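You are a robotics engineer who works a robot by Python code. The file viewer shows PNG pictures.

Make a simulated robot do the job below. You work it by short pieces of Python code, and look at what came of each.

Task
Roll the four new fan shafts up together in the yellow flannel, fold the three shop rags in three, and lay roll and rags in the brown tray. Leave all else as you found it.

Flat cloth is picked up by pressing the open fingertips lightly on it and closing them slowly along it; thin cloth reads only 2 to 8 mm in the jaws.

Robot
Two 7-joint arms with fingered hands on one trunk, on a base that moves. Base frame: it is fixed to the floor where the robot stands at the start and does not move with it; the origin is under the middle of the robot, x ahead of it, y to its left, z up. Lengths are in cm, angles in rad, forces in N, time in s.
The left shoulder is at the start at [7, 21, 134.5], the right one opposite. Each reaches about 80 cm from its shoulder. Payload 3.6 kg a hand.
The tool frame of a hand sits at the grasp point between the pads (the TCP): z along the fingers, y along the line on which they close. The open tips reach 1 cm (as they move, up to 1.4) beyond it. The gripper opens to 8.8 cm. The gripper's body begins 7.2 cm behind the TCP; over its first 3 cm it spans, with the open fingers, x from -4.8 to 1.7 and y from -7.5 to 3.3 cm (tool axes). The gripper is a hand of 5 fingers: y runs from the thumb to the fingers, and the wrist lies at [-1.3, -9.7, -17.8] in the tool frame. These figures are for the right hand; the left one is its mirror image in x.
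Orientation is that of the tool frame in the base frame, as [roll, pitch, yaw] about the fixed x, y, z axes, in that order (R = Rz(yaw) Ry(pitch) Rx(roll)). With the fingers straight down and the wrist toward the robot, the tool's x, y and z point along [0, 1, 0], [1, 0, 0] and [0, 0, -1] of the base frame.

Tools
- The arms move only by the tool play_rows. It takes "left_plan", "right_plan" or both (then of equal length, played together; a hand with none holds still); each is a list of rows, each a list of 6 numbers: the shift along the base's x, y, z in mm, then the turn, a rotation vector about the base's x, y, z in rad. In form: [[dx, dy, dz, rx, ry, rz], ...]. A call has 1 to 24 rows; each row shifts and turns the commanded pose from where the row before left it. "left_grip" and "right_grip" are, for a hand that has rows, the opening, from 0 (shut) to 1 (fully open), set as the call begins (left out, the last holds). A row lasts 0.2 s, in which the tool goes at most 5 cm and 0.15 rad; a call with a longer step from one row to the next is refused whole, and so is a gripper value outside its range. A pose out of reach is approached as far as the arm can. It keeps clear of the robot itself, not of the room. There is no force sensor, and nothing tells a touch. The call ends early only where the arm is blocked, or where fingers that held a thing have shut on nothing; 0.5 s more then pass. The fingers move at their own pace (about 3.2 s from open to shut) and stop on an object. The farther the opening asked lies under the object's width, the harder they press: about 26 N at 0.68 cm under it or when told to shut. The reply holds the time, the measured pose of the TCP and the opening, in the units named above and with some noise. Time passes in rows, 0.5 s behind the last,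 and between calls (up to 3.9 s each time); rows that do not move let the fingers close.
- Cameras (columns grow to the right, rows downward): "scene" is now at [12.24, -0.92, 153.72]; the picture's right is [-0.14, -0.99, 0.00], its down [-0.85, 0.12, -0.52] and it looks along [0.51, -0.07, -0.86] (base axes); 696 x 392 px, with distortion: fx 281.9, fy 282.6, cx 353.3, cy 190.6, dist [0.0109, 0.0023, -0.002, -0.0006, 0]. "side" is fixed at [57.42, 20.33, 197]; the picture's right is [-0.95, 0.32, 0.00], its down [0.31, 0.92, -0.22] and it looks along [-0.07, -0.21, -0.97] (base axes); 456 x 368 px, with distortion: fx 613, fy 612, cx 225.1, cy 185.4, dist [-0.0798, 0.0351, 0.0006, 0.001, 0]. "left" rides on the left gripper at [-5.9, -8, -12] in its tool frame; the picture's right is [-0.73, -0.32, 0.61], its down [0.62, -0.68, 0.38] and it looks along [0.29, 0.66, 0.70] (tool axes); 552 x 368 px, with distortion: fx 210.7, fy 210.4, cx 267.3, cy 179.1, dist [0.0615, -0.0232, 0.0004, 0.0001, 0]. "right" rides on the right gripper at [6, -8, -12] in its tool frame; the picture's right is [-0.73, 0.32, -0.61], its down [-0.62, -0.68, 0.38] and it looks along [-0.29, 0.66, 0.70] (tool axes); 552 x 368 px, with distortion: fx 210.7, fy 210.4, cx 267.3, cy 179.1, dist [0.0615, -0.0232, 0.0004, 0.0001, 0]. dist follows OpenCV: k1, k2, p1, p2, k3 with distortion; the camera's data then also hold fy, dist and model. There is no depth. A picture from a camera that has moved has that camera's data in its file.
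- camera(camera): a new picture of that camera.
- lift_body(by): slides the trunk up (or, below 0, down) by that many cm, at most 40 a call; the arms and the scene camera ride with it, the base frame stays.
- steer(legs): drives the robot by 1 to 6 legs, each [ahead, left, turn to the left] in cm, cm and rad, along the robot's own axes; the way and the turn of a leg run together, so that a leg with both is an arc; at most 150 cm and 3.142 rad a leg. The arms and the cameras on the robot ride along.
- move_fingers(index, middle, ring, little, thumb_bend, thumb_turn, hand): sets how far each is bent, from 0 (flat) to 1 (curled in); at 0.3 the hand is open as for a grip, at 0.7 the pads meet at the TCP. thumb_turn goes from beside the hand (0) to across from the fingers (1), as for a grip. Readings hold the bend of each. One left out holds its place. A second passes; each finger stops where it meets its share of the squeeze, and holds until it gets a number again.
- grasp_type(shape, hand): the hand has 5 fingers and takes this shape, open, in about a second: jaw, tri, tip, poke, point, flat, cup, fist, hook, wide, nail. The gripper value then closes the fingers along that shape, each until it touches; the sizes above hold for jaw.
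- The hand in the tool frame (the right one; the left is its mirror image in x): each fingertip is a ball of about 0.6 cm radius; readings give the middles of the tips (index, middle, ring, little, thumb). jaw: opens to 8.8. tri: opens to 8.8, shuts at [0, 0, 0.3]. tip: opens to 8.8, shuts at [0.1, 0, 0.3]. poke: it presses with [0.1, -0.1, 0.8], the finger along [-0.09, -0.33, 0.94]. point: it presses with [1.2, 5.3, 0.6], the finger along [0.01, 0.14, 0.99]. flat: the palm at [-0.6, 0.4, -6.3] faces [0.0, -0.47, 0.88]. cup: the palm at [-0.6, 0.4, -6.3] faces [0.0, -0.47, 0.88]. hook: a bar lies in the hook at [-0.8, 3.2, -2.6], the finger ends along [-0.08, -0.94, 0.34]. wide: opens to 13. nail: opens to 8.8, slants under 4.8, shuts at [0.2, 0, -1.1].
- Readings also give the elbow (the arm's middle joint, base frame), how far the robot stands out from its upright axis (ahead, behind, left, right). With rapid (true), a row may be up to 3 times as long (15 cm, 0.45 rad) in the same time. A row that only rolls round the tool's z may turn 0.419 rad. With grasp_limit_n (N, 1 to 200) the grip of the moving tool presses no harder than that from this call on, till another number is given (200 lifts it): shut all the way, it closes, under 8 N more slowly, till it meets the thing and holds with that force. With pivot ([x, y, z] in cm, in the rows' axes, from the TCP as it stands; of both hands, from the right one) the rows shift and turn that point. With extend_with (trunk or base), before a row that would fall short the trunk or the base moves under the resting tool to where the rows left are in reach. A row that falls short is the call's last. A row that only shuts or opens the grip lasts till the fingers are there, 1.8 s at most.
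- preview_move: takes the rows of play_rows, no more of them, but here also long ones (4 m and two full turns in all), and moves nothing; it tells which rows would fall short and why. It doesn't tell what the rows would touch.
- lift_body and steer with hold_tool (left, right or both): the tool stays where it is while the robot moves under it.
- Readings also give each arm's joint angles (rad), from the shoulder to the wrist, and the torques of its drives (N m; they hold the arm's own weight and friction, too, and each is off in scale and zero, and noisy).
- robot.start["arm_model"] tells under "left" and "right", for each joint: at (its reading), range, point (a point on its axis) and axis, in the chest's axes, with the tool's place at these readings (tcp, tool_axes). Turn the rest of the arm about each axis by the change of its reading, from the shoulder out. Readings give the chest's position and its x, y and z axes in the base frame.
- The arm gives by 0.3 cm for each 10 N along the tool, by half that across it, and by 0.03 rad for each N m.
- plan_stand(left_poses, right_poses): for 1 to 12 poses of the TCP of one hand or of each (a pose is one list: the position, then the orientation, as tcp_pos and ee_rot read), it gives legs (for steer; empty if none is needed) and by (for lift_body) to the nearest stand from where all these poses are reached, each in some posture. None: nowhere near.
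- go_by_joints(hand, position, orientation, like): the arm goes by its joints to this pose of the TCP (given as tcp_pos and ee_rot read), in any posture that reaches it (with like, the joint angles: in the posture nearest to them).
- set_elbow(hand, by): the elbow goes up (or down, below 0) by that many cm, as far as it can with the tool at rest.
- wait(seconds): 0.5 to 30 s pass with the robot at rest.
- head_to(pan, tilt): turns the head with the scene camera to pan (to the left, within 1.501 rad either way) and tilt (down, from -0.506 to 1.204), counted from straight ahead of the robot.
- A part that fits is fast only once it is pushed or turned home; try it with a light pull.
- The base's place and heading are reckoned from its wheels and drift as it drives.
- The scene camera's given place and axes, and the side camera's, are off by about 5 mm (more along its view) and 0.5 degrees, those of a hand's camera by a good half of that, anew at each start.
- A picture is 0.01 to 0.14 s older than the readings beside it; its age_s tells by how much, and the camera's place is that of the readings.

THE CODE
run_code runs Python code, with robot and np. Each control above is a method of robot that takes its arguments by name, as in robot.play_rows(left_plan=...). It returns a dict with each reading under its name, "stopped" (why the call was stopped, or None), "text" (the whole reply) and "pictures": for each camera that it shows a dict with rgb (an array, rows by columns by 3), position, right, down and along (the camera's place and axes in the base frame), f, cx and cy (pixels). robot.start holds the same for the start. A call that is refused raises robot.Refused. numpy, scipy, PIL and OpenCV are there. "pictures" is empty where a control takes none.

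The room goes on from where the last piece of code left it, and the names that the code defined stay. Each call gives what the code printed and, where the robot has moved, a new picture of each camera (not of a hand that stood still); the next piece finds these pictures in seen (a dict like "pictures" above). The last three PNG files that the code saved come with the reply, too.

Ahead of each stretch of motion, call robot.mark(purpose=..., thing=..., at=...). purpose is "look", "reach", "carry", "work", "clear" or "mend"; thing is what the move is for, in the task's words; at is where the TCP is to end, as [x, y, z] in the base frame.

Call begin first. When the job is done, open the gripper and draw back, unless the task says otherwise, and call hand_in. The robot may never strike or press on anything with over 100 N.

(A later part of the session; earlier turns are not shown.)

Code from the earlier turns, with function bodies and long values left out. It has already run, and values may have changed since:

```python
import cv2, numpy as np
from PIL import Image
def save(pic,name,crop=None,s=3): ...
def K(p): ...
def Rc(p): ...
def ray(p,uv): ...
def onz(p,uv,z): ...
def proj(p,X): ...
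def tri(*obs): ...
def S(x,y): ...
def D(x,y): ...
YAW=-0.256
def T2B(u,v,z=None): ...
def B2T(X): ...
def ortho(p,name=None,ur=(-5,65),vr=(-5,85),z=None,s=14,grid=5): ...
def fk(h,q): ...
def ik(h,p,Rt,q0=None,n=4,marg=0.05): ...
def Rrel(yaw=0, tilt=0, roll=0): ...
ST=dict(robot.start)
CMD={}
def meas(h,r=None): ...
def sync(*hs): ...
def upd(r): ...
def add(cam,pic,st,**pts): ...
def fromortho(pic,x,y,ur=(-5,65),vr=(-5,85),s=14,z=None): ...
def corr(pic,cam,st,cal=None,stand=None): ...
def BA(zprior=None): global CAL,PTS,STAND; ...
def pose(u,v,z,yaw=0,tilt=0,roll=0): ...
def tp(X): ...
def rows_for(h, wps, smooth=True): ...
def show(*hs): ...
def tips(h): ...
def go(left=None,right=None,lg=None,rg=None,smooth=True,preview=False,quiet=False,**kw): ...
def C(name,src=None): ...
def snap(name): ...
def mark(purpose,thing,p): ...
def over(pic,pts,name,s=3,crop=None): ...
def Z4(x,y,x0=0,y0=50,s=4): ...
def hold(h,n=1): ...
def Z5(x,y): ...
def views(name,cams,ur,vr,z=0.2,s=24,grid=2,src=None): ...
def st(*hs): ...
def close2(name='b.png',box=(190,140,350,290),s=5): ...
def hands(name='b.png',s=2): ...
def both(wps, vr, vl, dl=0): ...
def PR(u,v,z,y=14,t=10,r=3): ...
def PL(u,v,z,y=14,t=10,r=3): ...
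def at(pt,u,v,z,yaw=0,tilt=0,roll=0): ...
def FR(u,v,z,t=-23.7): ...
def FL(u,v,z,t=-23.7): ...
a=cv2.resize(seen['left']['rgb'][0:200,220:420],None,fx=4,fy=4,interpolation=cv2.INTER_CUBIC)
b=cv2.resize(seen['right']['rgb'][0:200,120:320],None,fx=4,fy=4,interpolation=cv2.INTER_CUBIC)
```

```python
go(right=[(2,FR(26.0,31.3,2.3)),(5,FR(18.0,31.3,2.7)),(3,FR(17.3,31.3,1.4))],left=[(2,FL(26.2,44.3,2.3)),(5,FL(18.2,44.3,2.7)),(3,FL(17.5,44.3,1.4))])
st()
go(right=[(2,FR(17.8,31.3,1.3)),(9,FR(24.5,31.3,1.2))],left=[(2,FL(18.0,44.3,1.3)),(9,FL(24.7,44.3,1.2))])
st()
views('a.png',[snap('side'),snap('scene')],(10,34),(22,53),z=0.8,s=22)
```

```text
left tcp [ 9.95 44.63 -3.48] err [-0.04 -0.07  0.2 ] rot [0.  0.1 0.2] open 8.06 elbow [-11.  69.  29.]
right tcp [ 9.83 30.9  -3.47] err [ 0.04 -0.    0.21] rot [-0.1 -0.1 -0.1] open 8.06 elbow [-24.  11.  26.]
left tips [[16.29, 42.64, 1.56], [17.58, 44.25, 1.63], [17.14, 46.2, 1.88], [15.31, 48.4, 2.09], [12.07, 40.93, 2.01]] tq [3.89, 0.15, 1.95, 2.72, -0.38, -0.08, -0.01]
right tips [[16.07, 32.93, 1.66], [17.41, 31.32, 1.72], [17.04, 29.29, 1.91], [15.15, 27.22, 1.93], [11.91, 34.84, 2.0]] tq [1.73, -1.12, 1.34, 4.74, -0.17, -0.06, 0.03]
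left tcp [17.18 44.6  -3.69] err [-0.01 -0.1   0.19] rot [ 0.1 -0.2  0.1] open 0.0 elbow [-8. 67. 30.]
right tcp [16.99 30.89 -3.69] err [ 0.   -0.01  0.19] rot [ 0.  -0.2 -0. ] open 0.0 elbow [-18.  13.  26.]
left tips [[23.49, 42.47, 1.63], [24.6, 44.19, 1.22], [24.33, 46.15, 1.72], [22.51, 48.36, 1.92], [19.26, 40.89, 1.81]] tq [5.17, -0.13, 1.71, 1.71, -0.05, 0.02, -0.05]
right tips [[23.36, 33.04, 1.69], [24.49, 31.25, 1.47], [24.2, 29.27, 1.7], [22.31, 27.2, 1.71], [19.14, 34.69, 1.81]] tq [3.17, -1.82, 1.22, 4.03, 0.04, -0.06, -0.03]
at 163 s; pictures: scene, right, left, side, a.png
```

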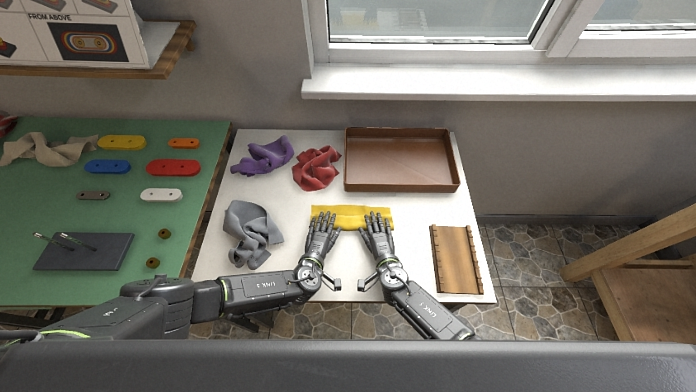

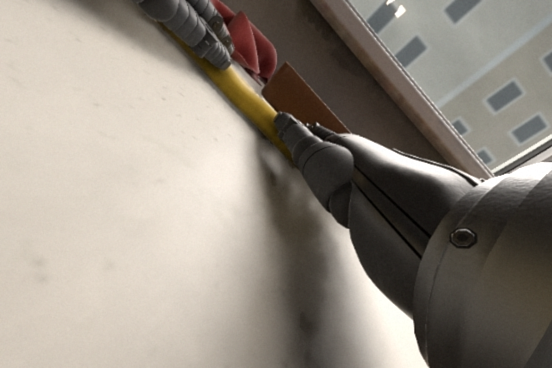

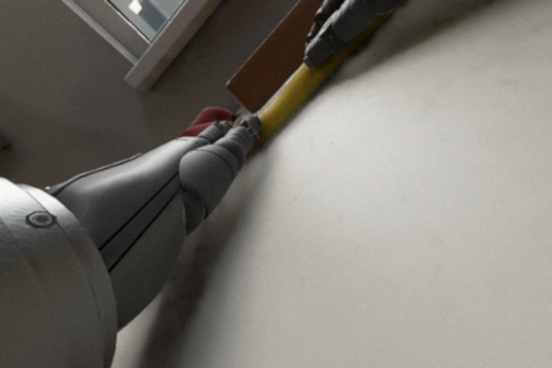

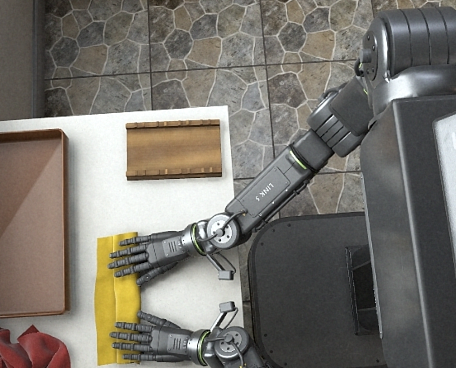

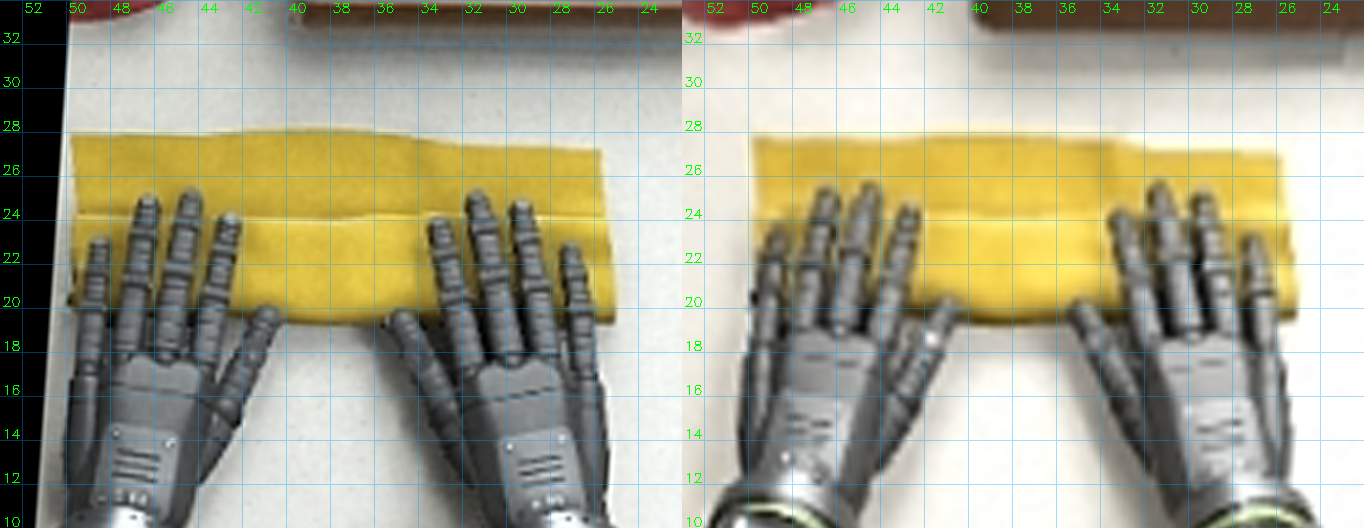

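```python
go(right=[(10,FR(31.4,31.3,1.0))],left=[(10,FL(31.8,44.3,1.0))])
st()
mark('reach','roll',pose(25,27,1))
go(right=[(3,FR(31.2,31.2,2.8)),(7,PR(23.5,28.0,3.5,3,-14,1))],left=[(3,FL(31.6,44.4,2.8)),(7,PL(24,47.6,3.5,3,-14,1))])
views('a.png',[snap('side'),snap('scene')],(10,34),(22,53),z=0.8,s=22);hands()
```

```text
left tcp [24.22 44.56 -3.82] err [-0.07 -0.14  0.26] rot [-0.2 -0.1  0.1] open 8.06 elbow [-5. 63. 30.]
right tcp [23.9  30.92 -3.81] err [0.01 0.02 0.27] rot [ 0.3 -0.2 -0. ] open 8.06 elbow [-12.  15.  27.]
left tips [[30.47, 42.45, 1.46], [31.87, 44.12, 1.53], [31.38, 46.14, 1.56], [29.56, 48.35, 1.76], [26.38, 40.75, 1.77]] tq [7.56, -0.48, 1.73, 0.83, -0.07, -0.06, -0.09]
right tips [[30.15, 33.09, 1.43], [31.4, 31.26, 1.36], [31.11, 29.28, 1.57], [29.21, 27.21, 1.57], [25.95, 34.7, 1.86]] tq [6.07, -0.95, 1.29, 3.32, -0.11, -0.05, -0.04]
left tcp [23.98 47.5   3.66] err [-0.02 -0.1   0.16] rot [-0.1 -0.  -0.2] open 8.06 elbow [-3. 71. 34.]
right tcp [23.54 27.94  3.71] err [ 0.04 -0.06  0.21] rot [ 0.1 -0.  -0. ] open 8.06 elbow [-13.   9.  27.]
at 171 s; pictures: scene, right, left, side, a.png, b.png
```

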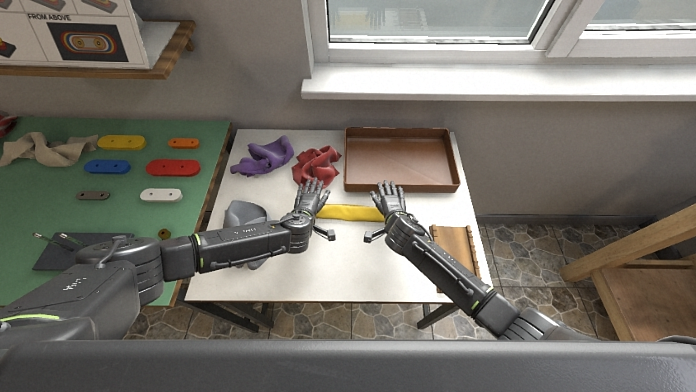

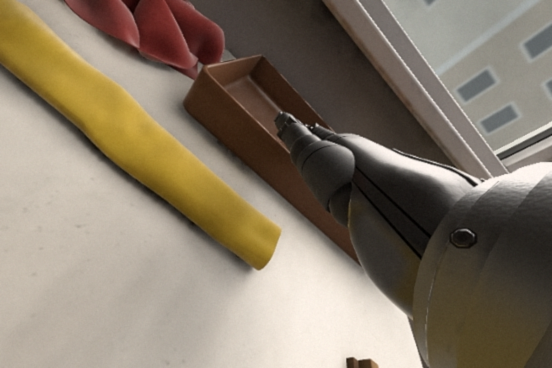

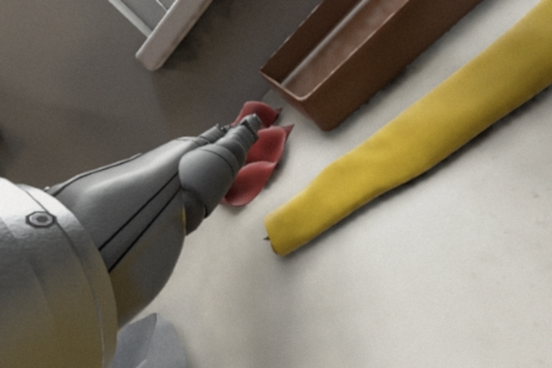

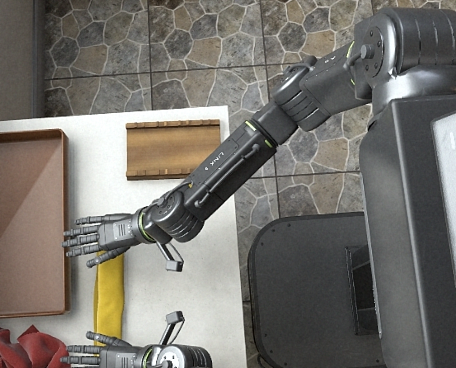

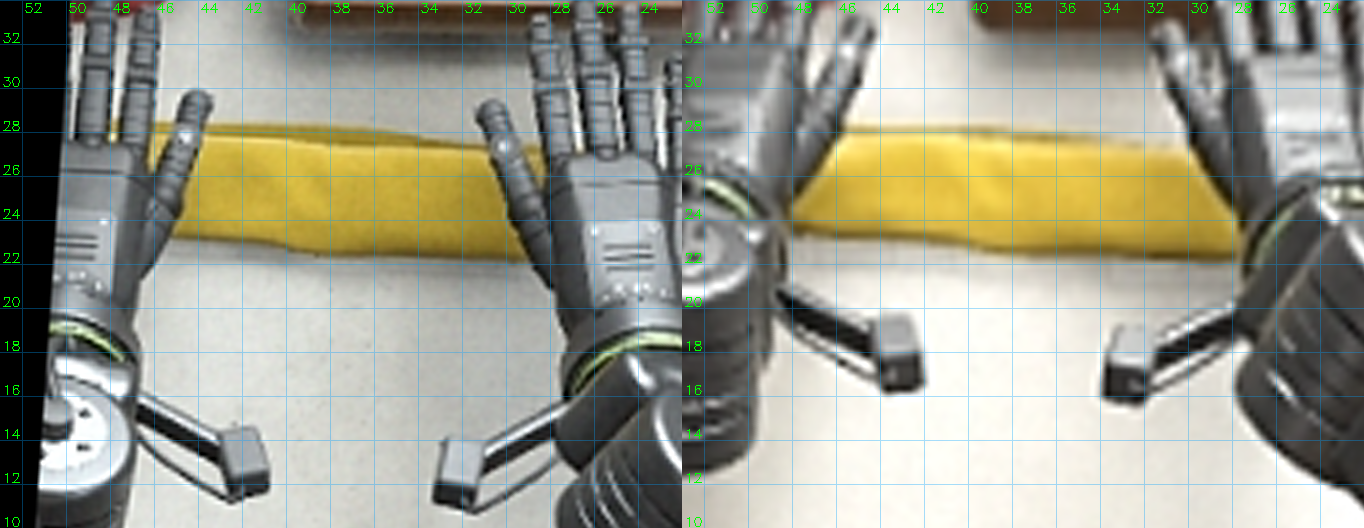

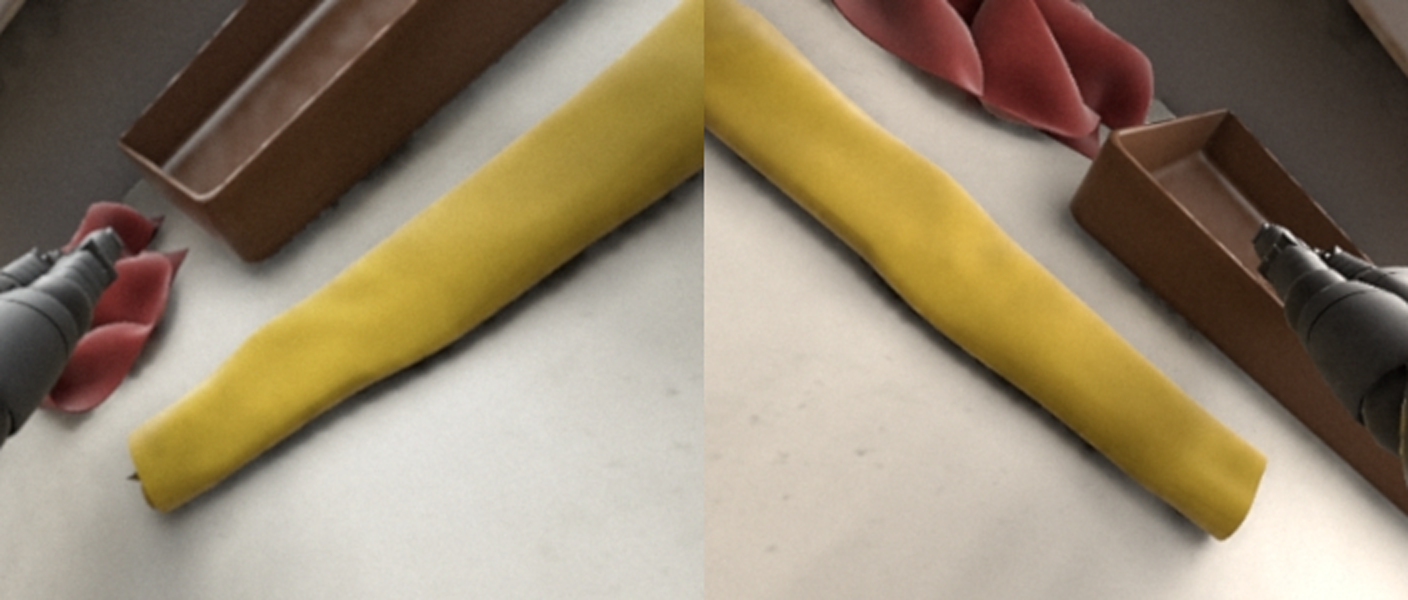

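```python
upd(robot.grasp_type(shape='jaw',hand='right'));upd(robot.grasp_type(shape='jaw',hand='left'))
r=upd(robot.lift_body(by=-18,hold_tool='both'))
show();print(ST['chest position'],ST['left_joint angles'],ST['right_joint angles'])
views('a.png',[snap('left'),snap('right')],(18,36),(22,53),z=0.6,s=24)
```

```text
left tcp [23.93 47.54  3.78] err [-0.07 -0.06  0.28] rot [-0.1 -0.  -0.2] open 8.78 elbow [-1. 77. 23.]
right tcp [23.48 28.    3.7 ] err [-0.02 -0.    0.2 ] rot [ 0. -0. -0.] open 8.32 elbow [-10.   5.  12.]
[26.38, 21.57, 116.49] [0.895, 0.744, -1.456, 2.012, 0.093, -1.215, 1.435] [0.286, 0.428, -0.721, 2.012, -0.087, -1.257, 0.813]
at 176 s; pictures: scene, left, side, a.png
```

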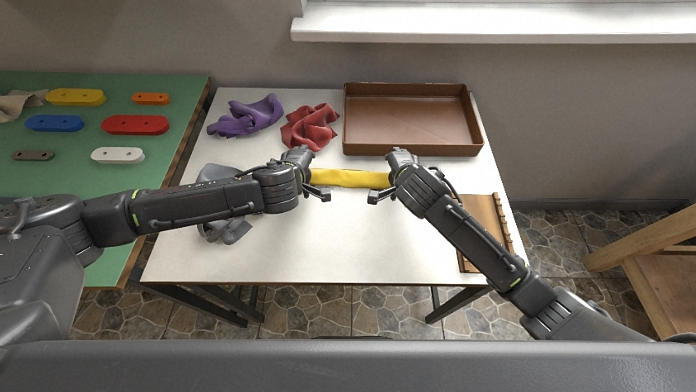

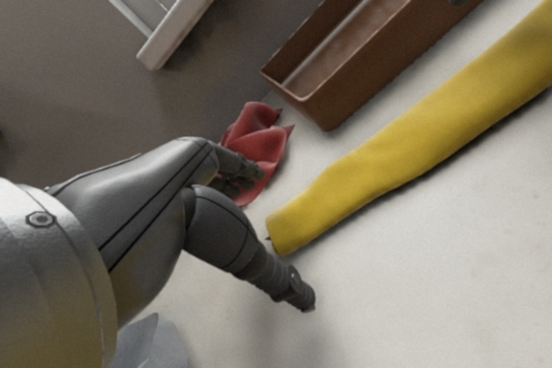

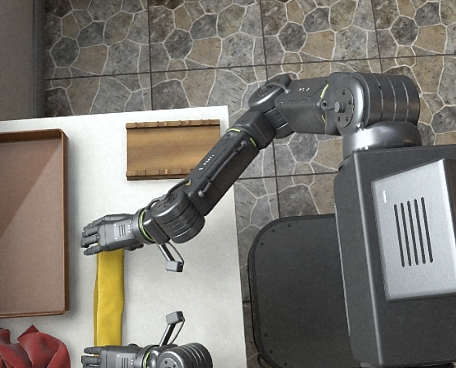

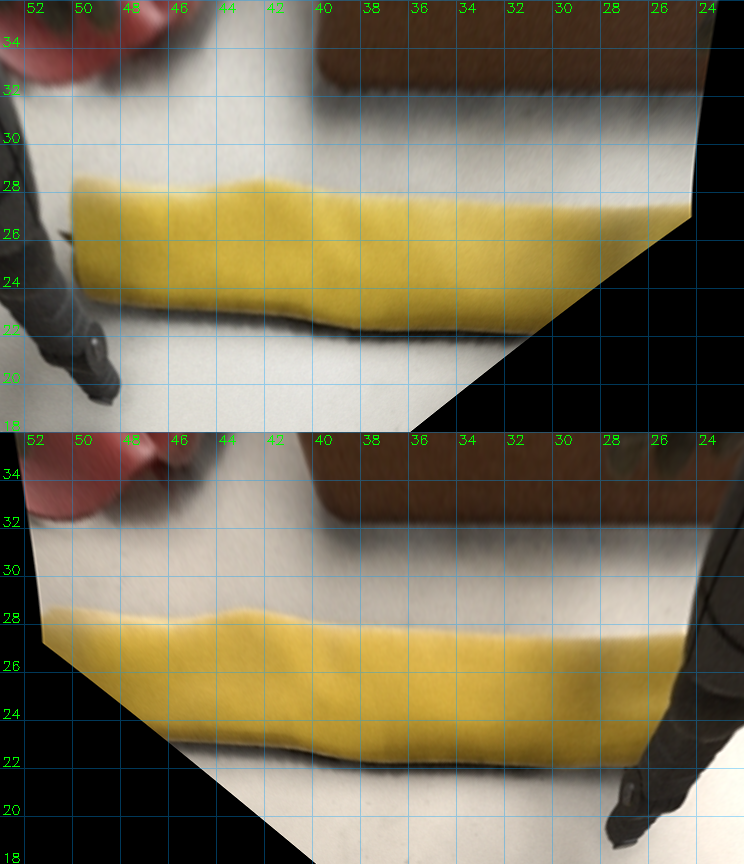

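```python
sync()
go(right=[(5,PR(24.7,27.4,2.7,0,-2,2)),(4,PR(24.7,27.4,0.9,0,-1,2))],left=[(5,PL(25.7,48.3,2.7,0,-2,2)),(4,PL(25.7,48.3,0.9,0,-1,2))],lg=6.0,rg=6.0)
st()
go(right=hold('right',14),left=hold('left',14),lg=0,rg=0,grasp_limit_n=7.5)
st();close2()
```

```text
left tcp [25.68 48.25  0.93] err [-0.02 -0.05  0.03] rot [ 0.1 -0.2  0.1] open 5.87 elbow [ 1. 75. 24.]
right tcp [24.76 27.39  0.95] err [ 0.06 -0.01  0.05] rot [-0.1 -0.   0.1] open 6.12 elbow [-7.  7. 12.]
left tips [[29.28, 47.7, 0.54], [29.25, 49.2, 0.65], [29.3, 50.56, 1.01], [29.45, 51.88, 1.97], [21.98, 48.3, 0.69]] tq [8.81, 2.31, 4.12, 2.01, -0.2, 0.06, -0.01]
right tips [[28.42, 27.91, 0.58], [28.27, 26.53, 0.73], [28.46, 25.09, 0.89], [28.29, 23.9, 1.96], [21.09, 27.41, 0.59]] tq [6.94, 1.26, 3.54, 4.28, -0.04, -0.03, -0.08]
left tcp [25.64 48.25  0.91] err [-0.06 -0.05  0.01] rot [ 0.1 -0.2  0.1] open 0.32 elbow [ 1. 75. 24.]
right tcp [24.7  27.41  1.04] err [0.   0.01 0.14] rot [-0.1 -0.   0.1] open 0.0 elbow [-7.  7. 12.]
left tips [[25.35, 47.84, 0.81], [25.2, 49.13, 0.64], [25.47, 50.53, 0.88], [25.62, 51.86, 1.72], [23.96, 48.26, 0.66]] tq [9.57, 1.44, 4.5, 1.48, -0.28, 0.11, -0.02]
right tips [[24.69, 27.91, 0.71], [24.61, 26.51, 0.57], [24.58, 25.18, 0.96], [28.29, 23.74, 1.99], [23.31, 27.41, 0.75]] tq [6.77, 1.16, 3.31, 3.18, -0.13, 0.08, -0.06]
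at 186 s; pictures: scene, right, left, side, b.png
```

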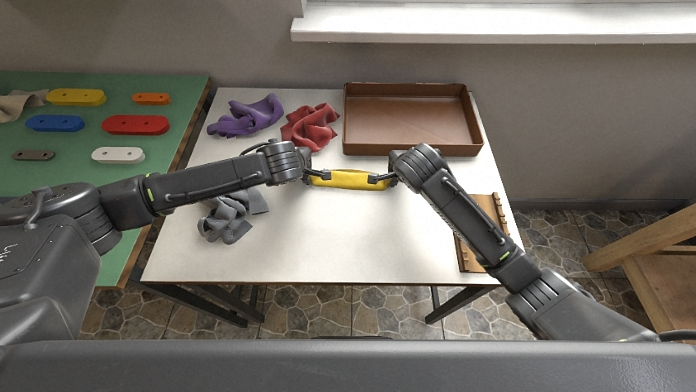

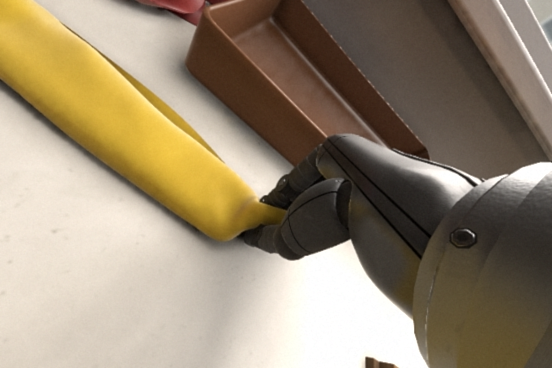

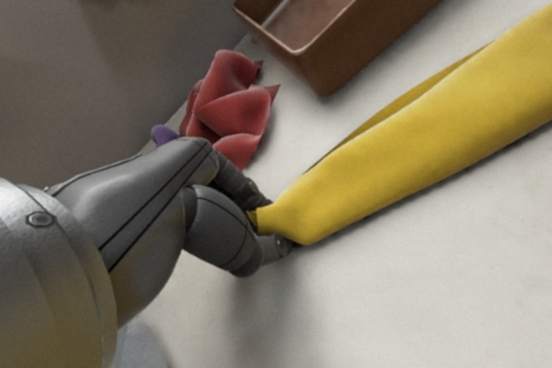

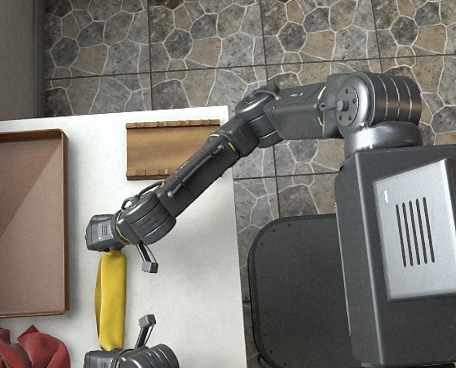

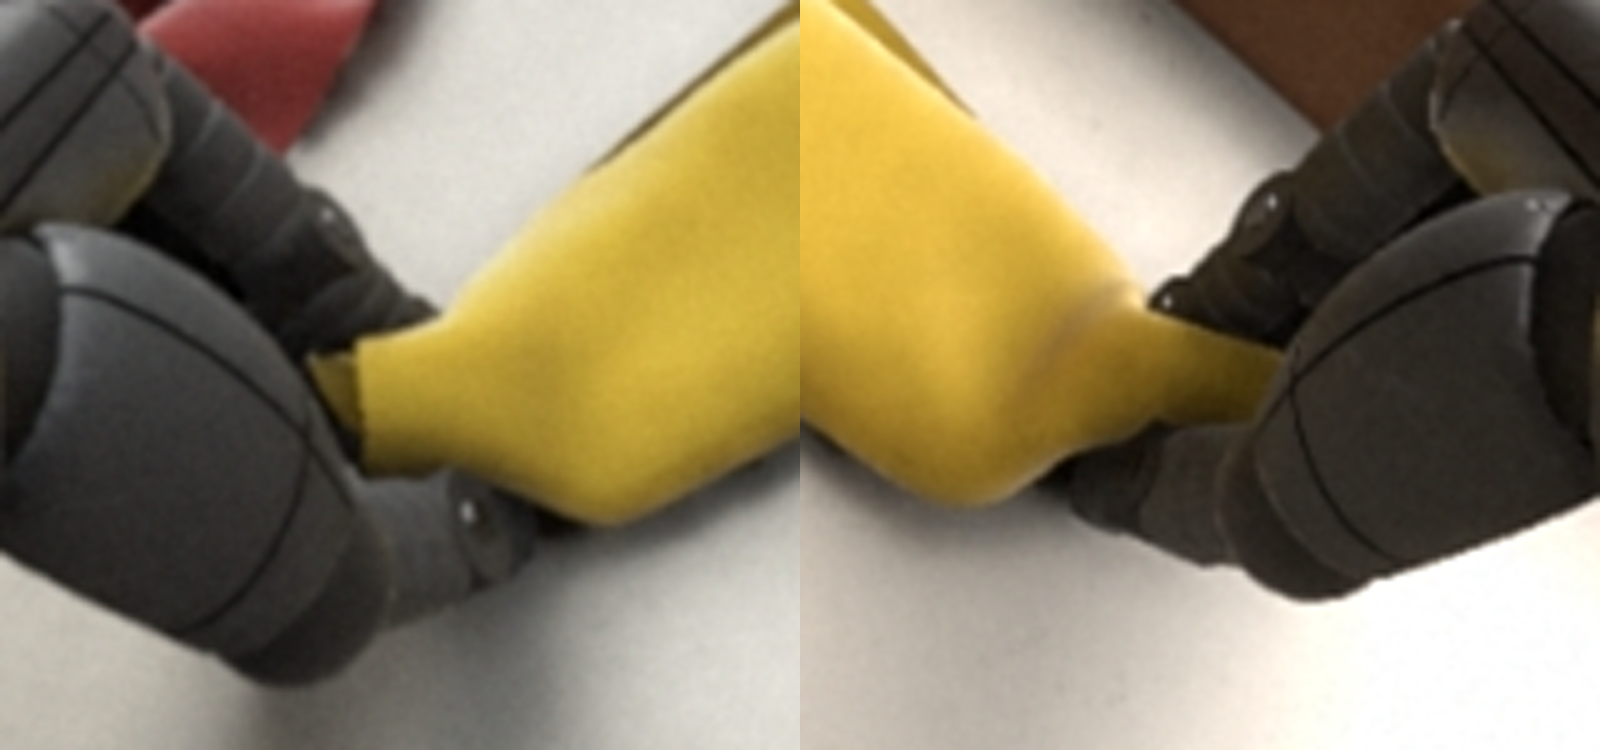

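```python
mark('carry','roll',pose(51,11.5,1.6))
go(right=[(2,CMD['right']),(7,PR(24.7,27.7,3.6,0,-1,2))],left=[(2,CMD['left']),(7,PL(25.5,48.0,3.6,0,-1,2))],lg=0,rg=0,grasp_limit_n=15)
st();hands()
```

```text
left tcp [25.54 47.95  3.52] err [ 0.04 -0.05 -0.08] rot [ 0.2 -0.2  0.1] open 0.0 elbow [ 1. 75. 25.]
right tcp [24.68 27.68  3.57] err [-0.02 -0.02 -0.03] rot [-0.2 -0.1  0.1] open 0.0 elbow [-4.  3. 16.]
left tips [[25.33, 47.27, 3.35], [25.19, 48.55, 3.34], [25.37, 50.23, 3.5], [25.52, 51.56, 4.34], [23.89, 47.82, 3.35]] tq [11.38, 0.66, 6.34, 2.0, -0.6, 0.26, -0.02]
right tips [[24.68, 28.05, 3.25], [24.6, 27.13, 3.19], [24.5, 25.37, 3.52], [28.02, 24.11, 4.56], [23.36, 27.69, 3.29]] tq [9.76, 1.4, 5.74, 5.28, -0.49, 0.36, 0.07]
at 189 s; pictures: scene, right, left, side, b.png
```

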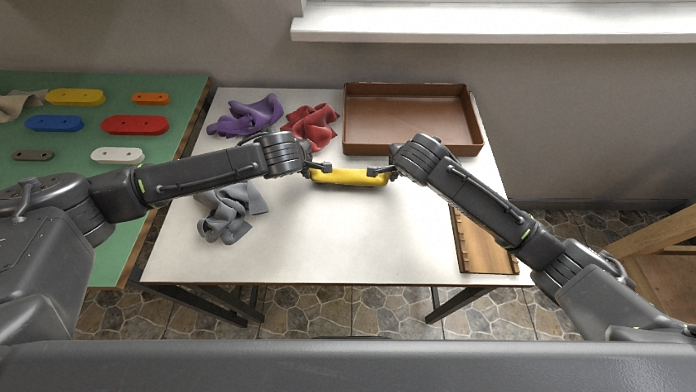

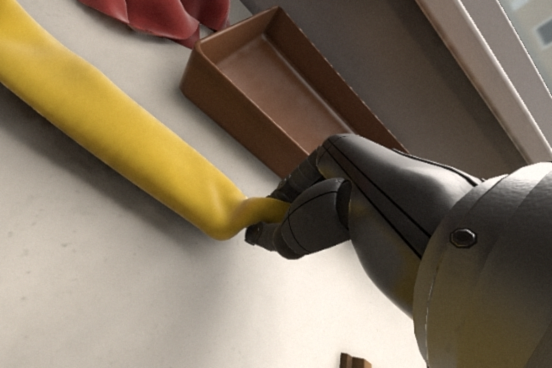

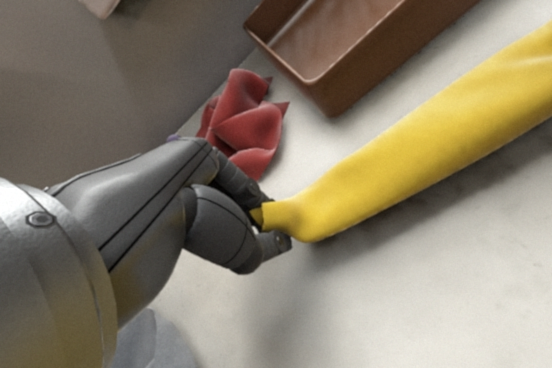

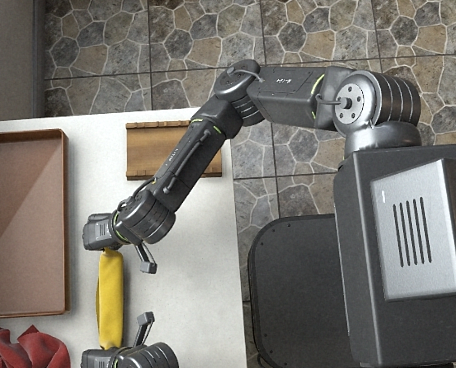

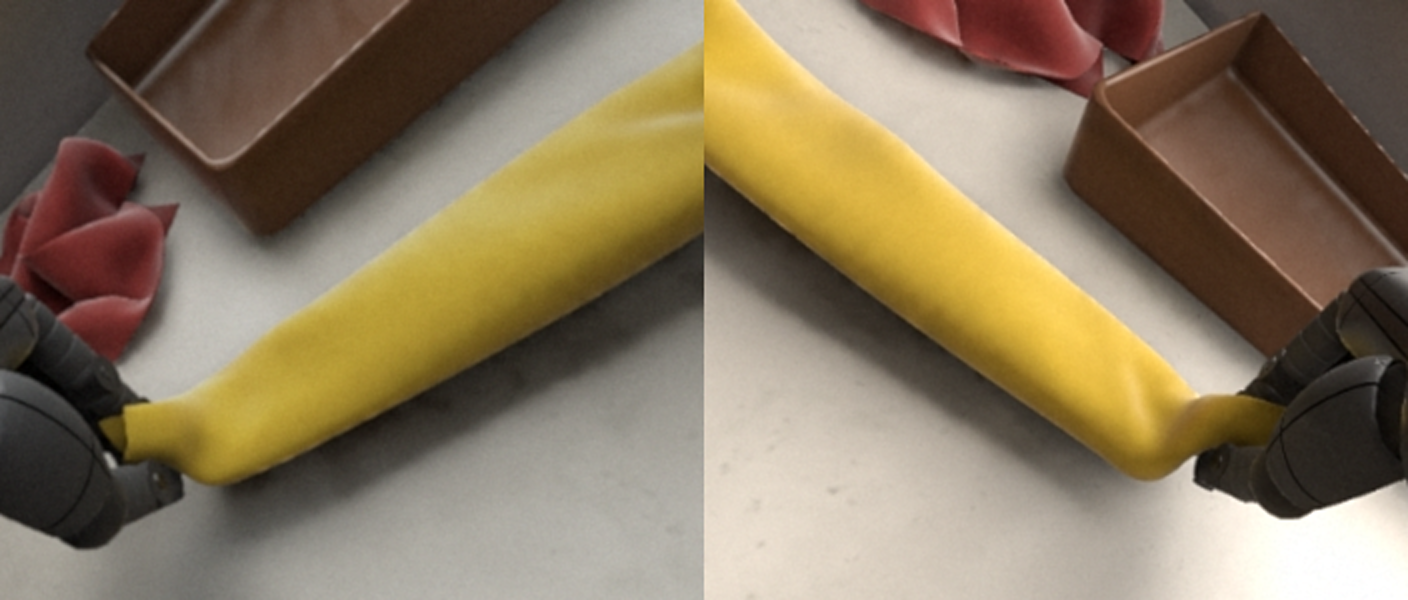

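```python
go(right=[(6,PR(25.5,27.0,9.0,0,-4,2)),(7,PR(35,22,10,0,-14,2))],left=[(6,PL(26.0,47.3,9.0,0,-4,2)),(7,PL(35.2,42.3,10,0,-14,2))])
def drive(u,v,**kw):
    x,y,hd=ST['robot x, y, heading'];th=YAW-hd
    d=T2B(u,v)[:2]-np.array([x,y]);a=-(hd+th/2);leg=np.array([[np.cos(a),-np.sin(a)],[np.sin(a),np.cos(a)]])@d
    r=upd(robot.steer(legs=[[float(leg[0]),float(leg[1]),float(th)]],**kw));sync();x,y,hd=ST['robot x, y, heading'];print('base',B2T([x,y,0]),hd);return r
drive(-21,31);CUR=2
show();hands()
go(right=[(8,PR(50.5,11.7,7,0,-22,2)),(5,PR(51.5,11.7,1.7,0,-22,2))],left=[(8,PL(50.5,32.0,7,0,-22,2)),(5,PL(51.5,32.0,1.7,0,-22,2))],preview=True)
ortho(snap('scene'),'a.png',s=12)
```

```text
left tcp [35.22 42.2   9.88] err [ 0.02 -0.1  -0.12] rot [0.3 0.4 0.4] open 0.0 elbow [ 6. 69. 26.]
right tcp [35.05 21.93  9.94] err [ 0.05 -0.07 -0.06] rot [-0.1  0.3  0.2] open 0.0 elbow [ 1. -2. 25.]
base [-21.2   31.07   0.  ] -0.256
left tcp [41.35 36.17  9.84] err [0. 0. 0.] rot [0. 0. 0.] open 0.0 elbow [12. 63. 26.]
right tcp [41.08 15.83  9.95] err [0. 0. 0.] rot [0. 0. 0.] open 0.0 elbow [ 7. -8. 25.]
every row is in reach
left fingertips at the last pose, as now bent (base frame): [[100.5, -3.6, 79.6], [100.6, -2.3, 79.5], [101.2, -0.7, 79.7], [101.4, 0.6, 80.6], [99.4, -2.8, 79.0]]
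right fingertips at the last pose, as now bent (base frame): [[95.8, -22.4, 79.5], [95.6, -23.2, 79.4], [94.9, -24.8, 79.6], [97.5, -26.9, 81.9], [94.6, -22.4, 79.0]]
at 194 s; pictures: scene, right, left, side, b.png, a.png
```

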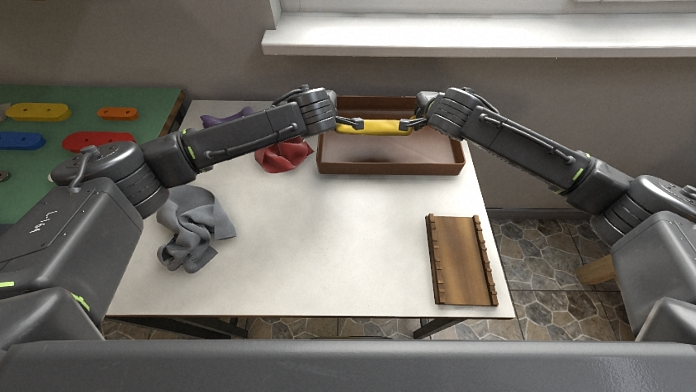

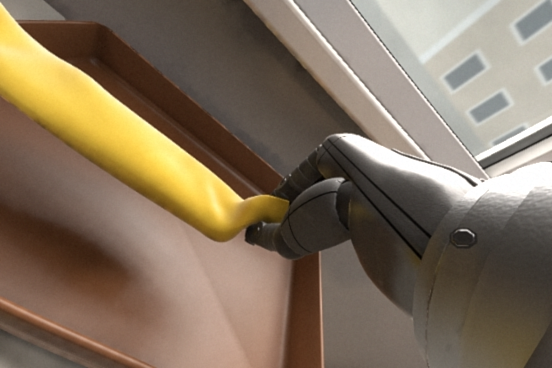

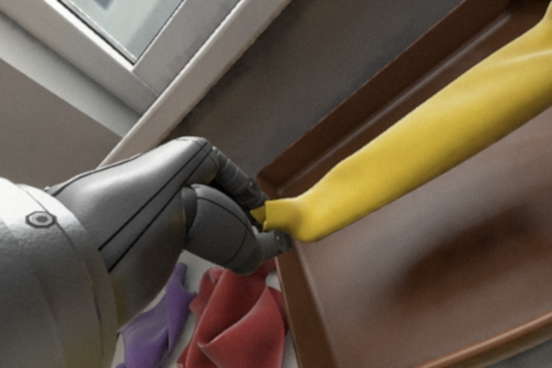

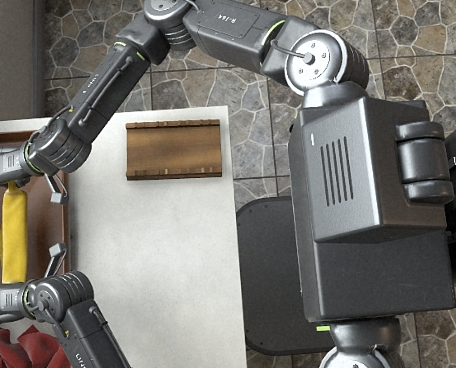

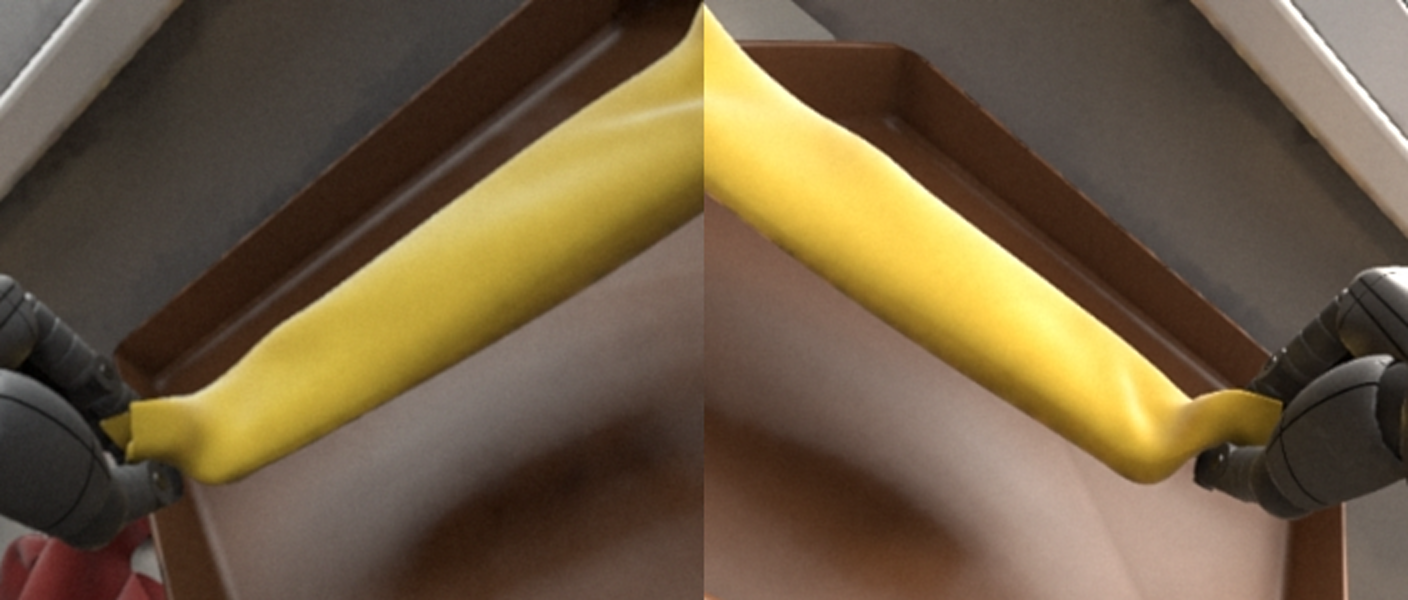

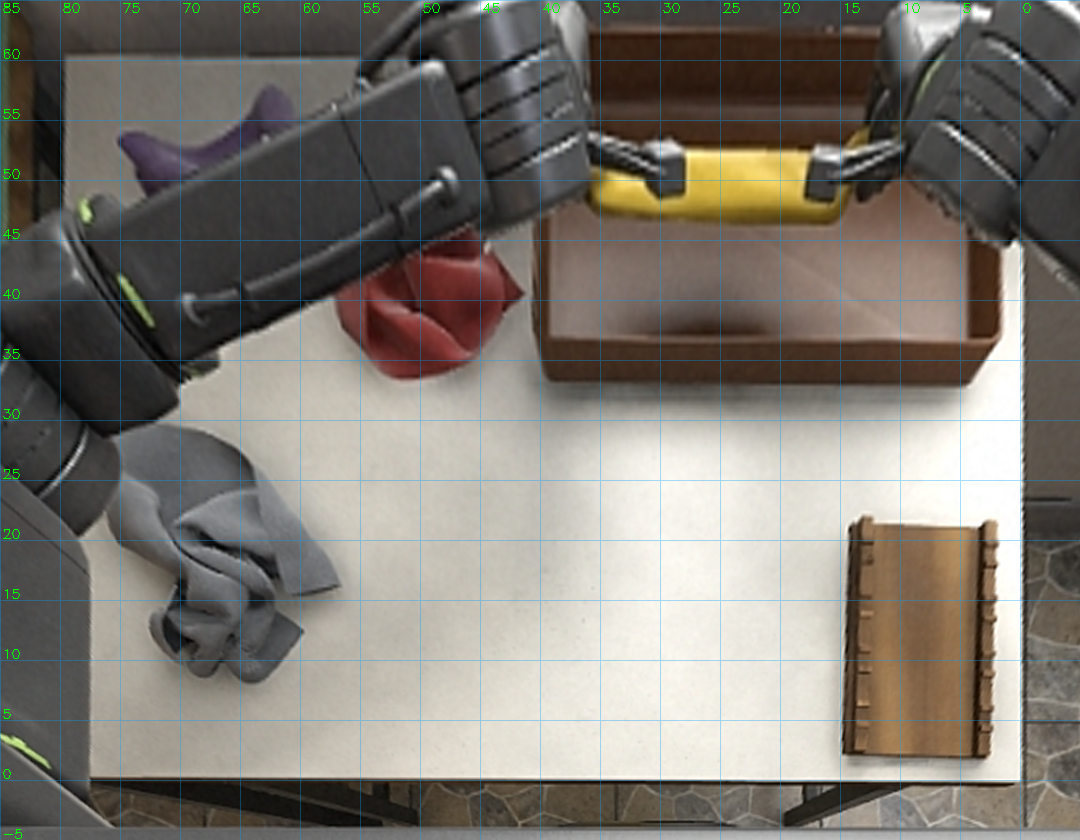

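```python
go(right=[(8,PR(51.0,11.9,7.0,0,-20,2)),(3,PR(52.0,11.8,4.3,0,-19,2)),(6,PR(51.0,11.8,1.9,0,-15,2))],left=[(8,PL(51.0,32.2,7.0,0,-20,2)),(3,PL(52.0,32.1,4.3,0,-19,2)),(6,PL(51.0,32.1,1.9,0,-15,2))])
st();hands()
```

```text
left tcp [51.   32.08  1.96] err [-0.   -0.02  0.06] rot [0.1 0.  0. ] open 0.0 elbow [13. 50. 25.]
right tcp [50.98 11.77  1.94] err [-0.02 -0.03  0.04] rot [0.2 0.  0.1] open 0.0 elbow [11. -2. 24.]
left tips [[50.84, 31.4, 1.74], [50.71, 32.68, 1.71], [50.84, 34.36, 1.89], [50.79, 35.69, 2.74], [49.44, 31.95, 1.4]] tq [13.91, -2.12, 3.36, 2.41, -0.15, 0.36, -0.01]
right tips [[51.05, 12.15, 1.63], [50.99, 11.23, 1.55], [50.82, 9.46, 1.83], [53.98, 8.19, 3.68], [49.76, 11.78, 1.35]] tq [13.84, 1.67, 4.98, 2.65, -0.02, 0.31, -0.04]
at 198 s; pictures: scene, right, left, side, b.png
```

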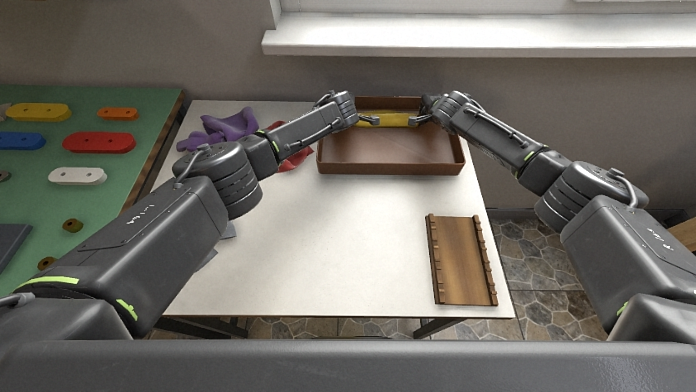

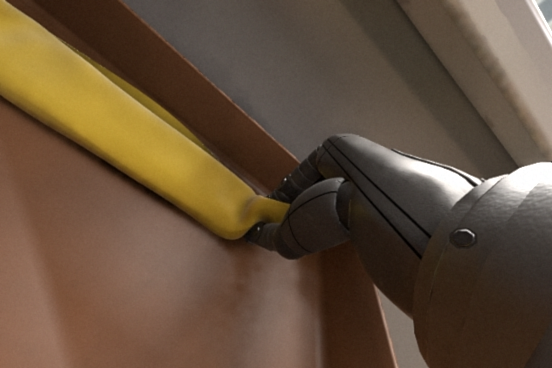

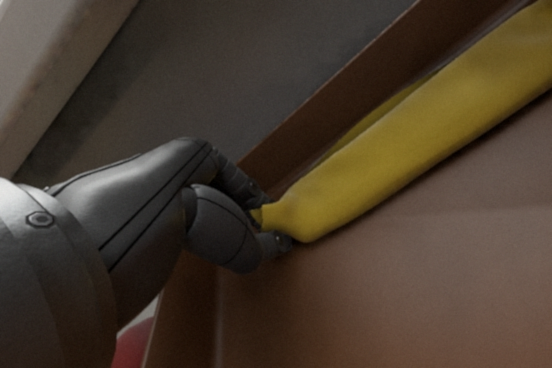

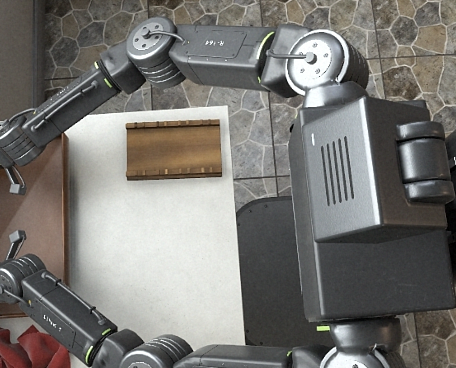

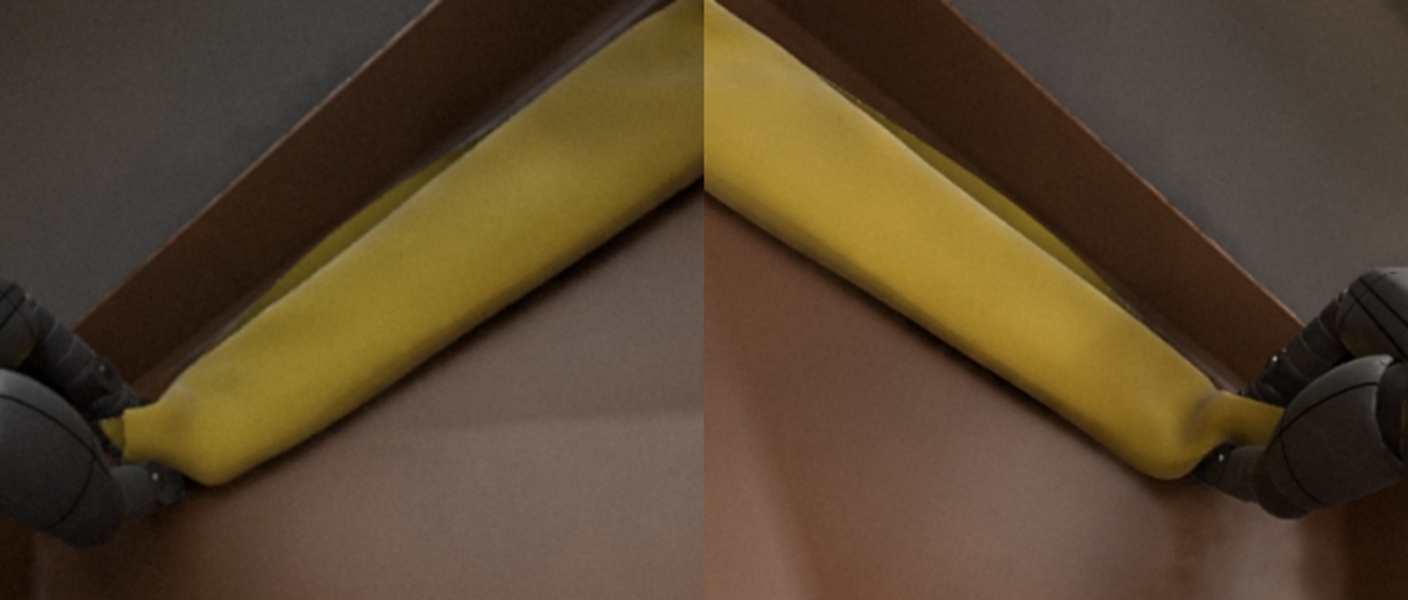

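```python
mark('clear','roll',pose(50,11.8,7))
go(right=[(5,PR(50.8,11.8,2.3,0,-14,2)),(6,PR(49.5,12.3,6.5,0,-16,2))],left=[(5,PL(50.8,32.1,2.3,0,-14,2)),(6,PL(49.5,31.6,6.5,0,-16,2))],lg=3.8,rg=3.8)
hands()
views('a.png',[snap('left'),snap('right')],(42,60),(6,38),z=0.9,s=24)
```

```text
left tcp [49.43 31.61  6.47] err [-0.07  0.01 -0.03] rot [0.2 0.2 0. ] open 3.82 elbow [14. 53. 26.]
right tcp [49.5  12.38  6.54] err [-0.    0.08  0.04] rot [ 0.1 -0.2 -0. ] open 3.82 elbow [10. -4. 25.]
at 202 s; pictures: scene, right, left, side, b.png, a.png
```

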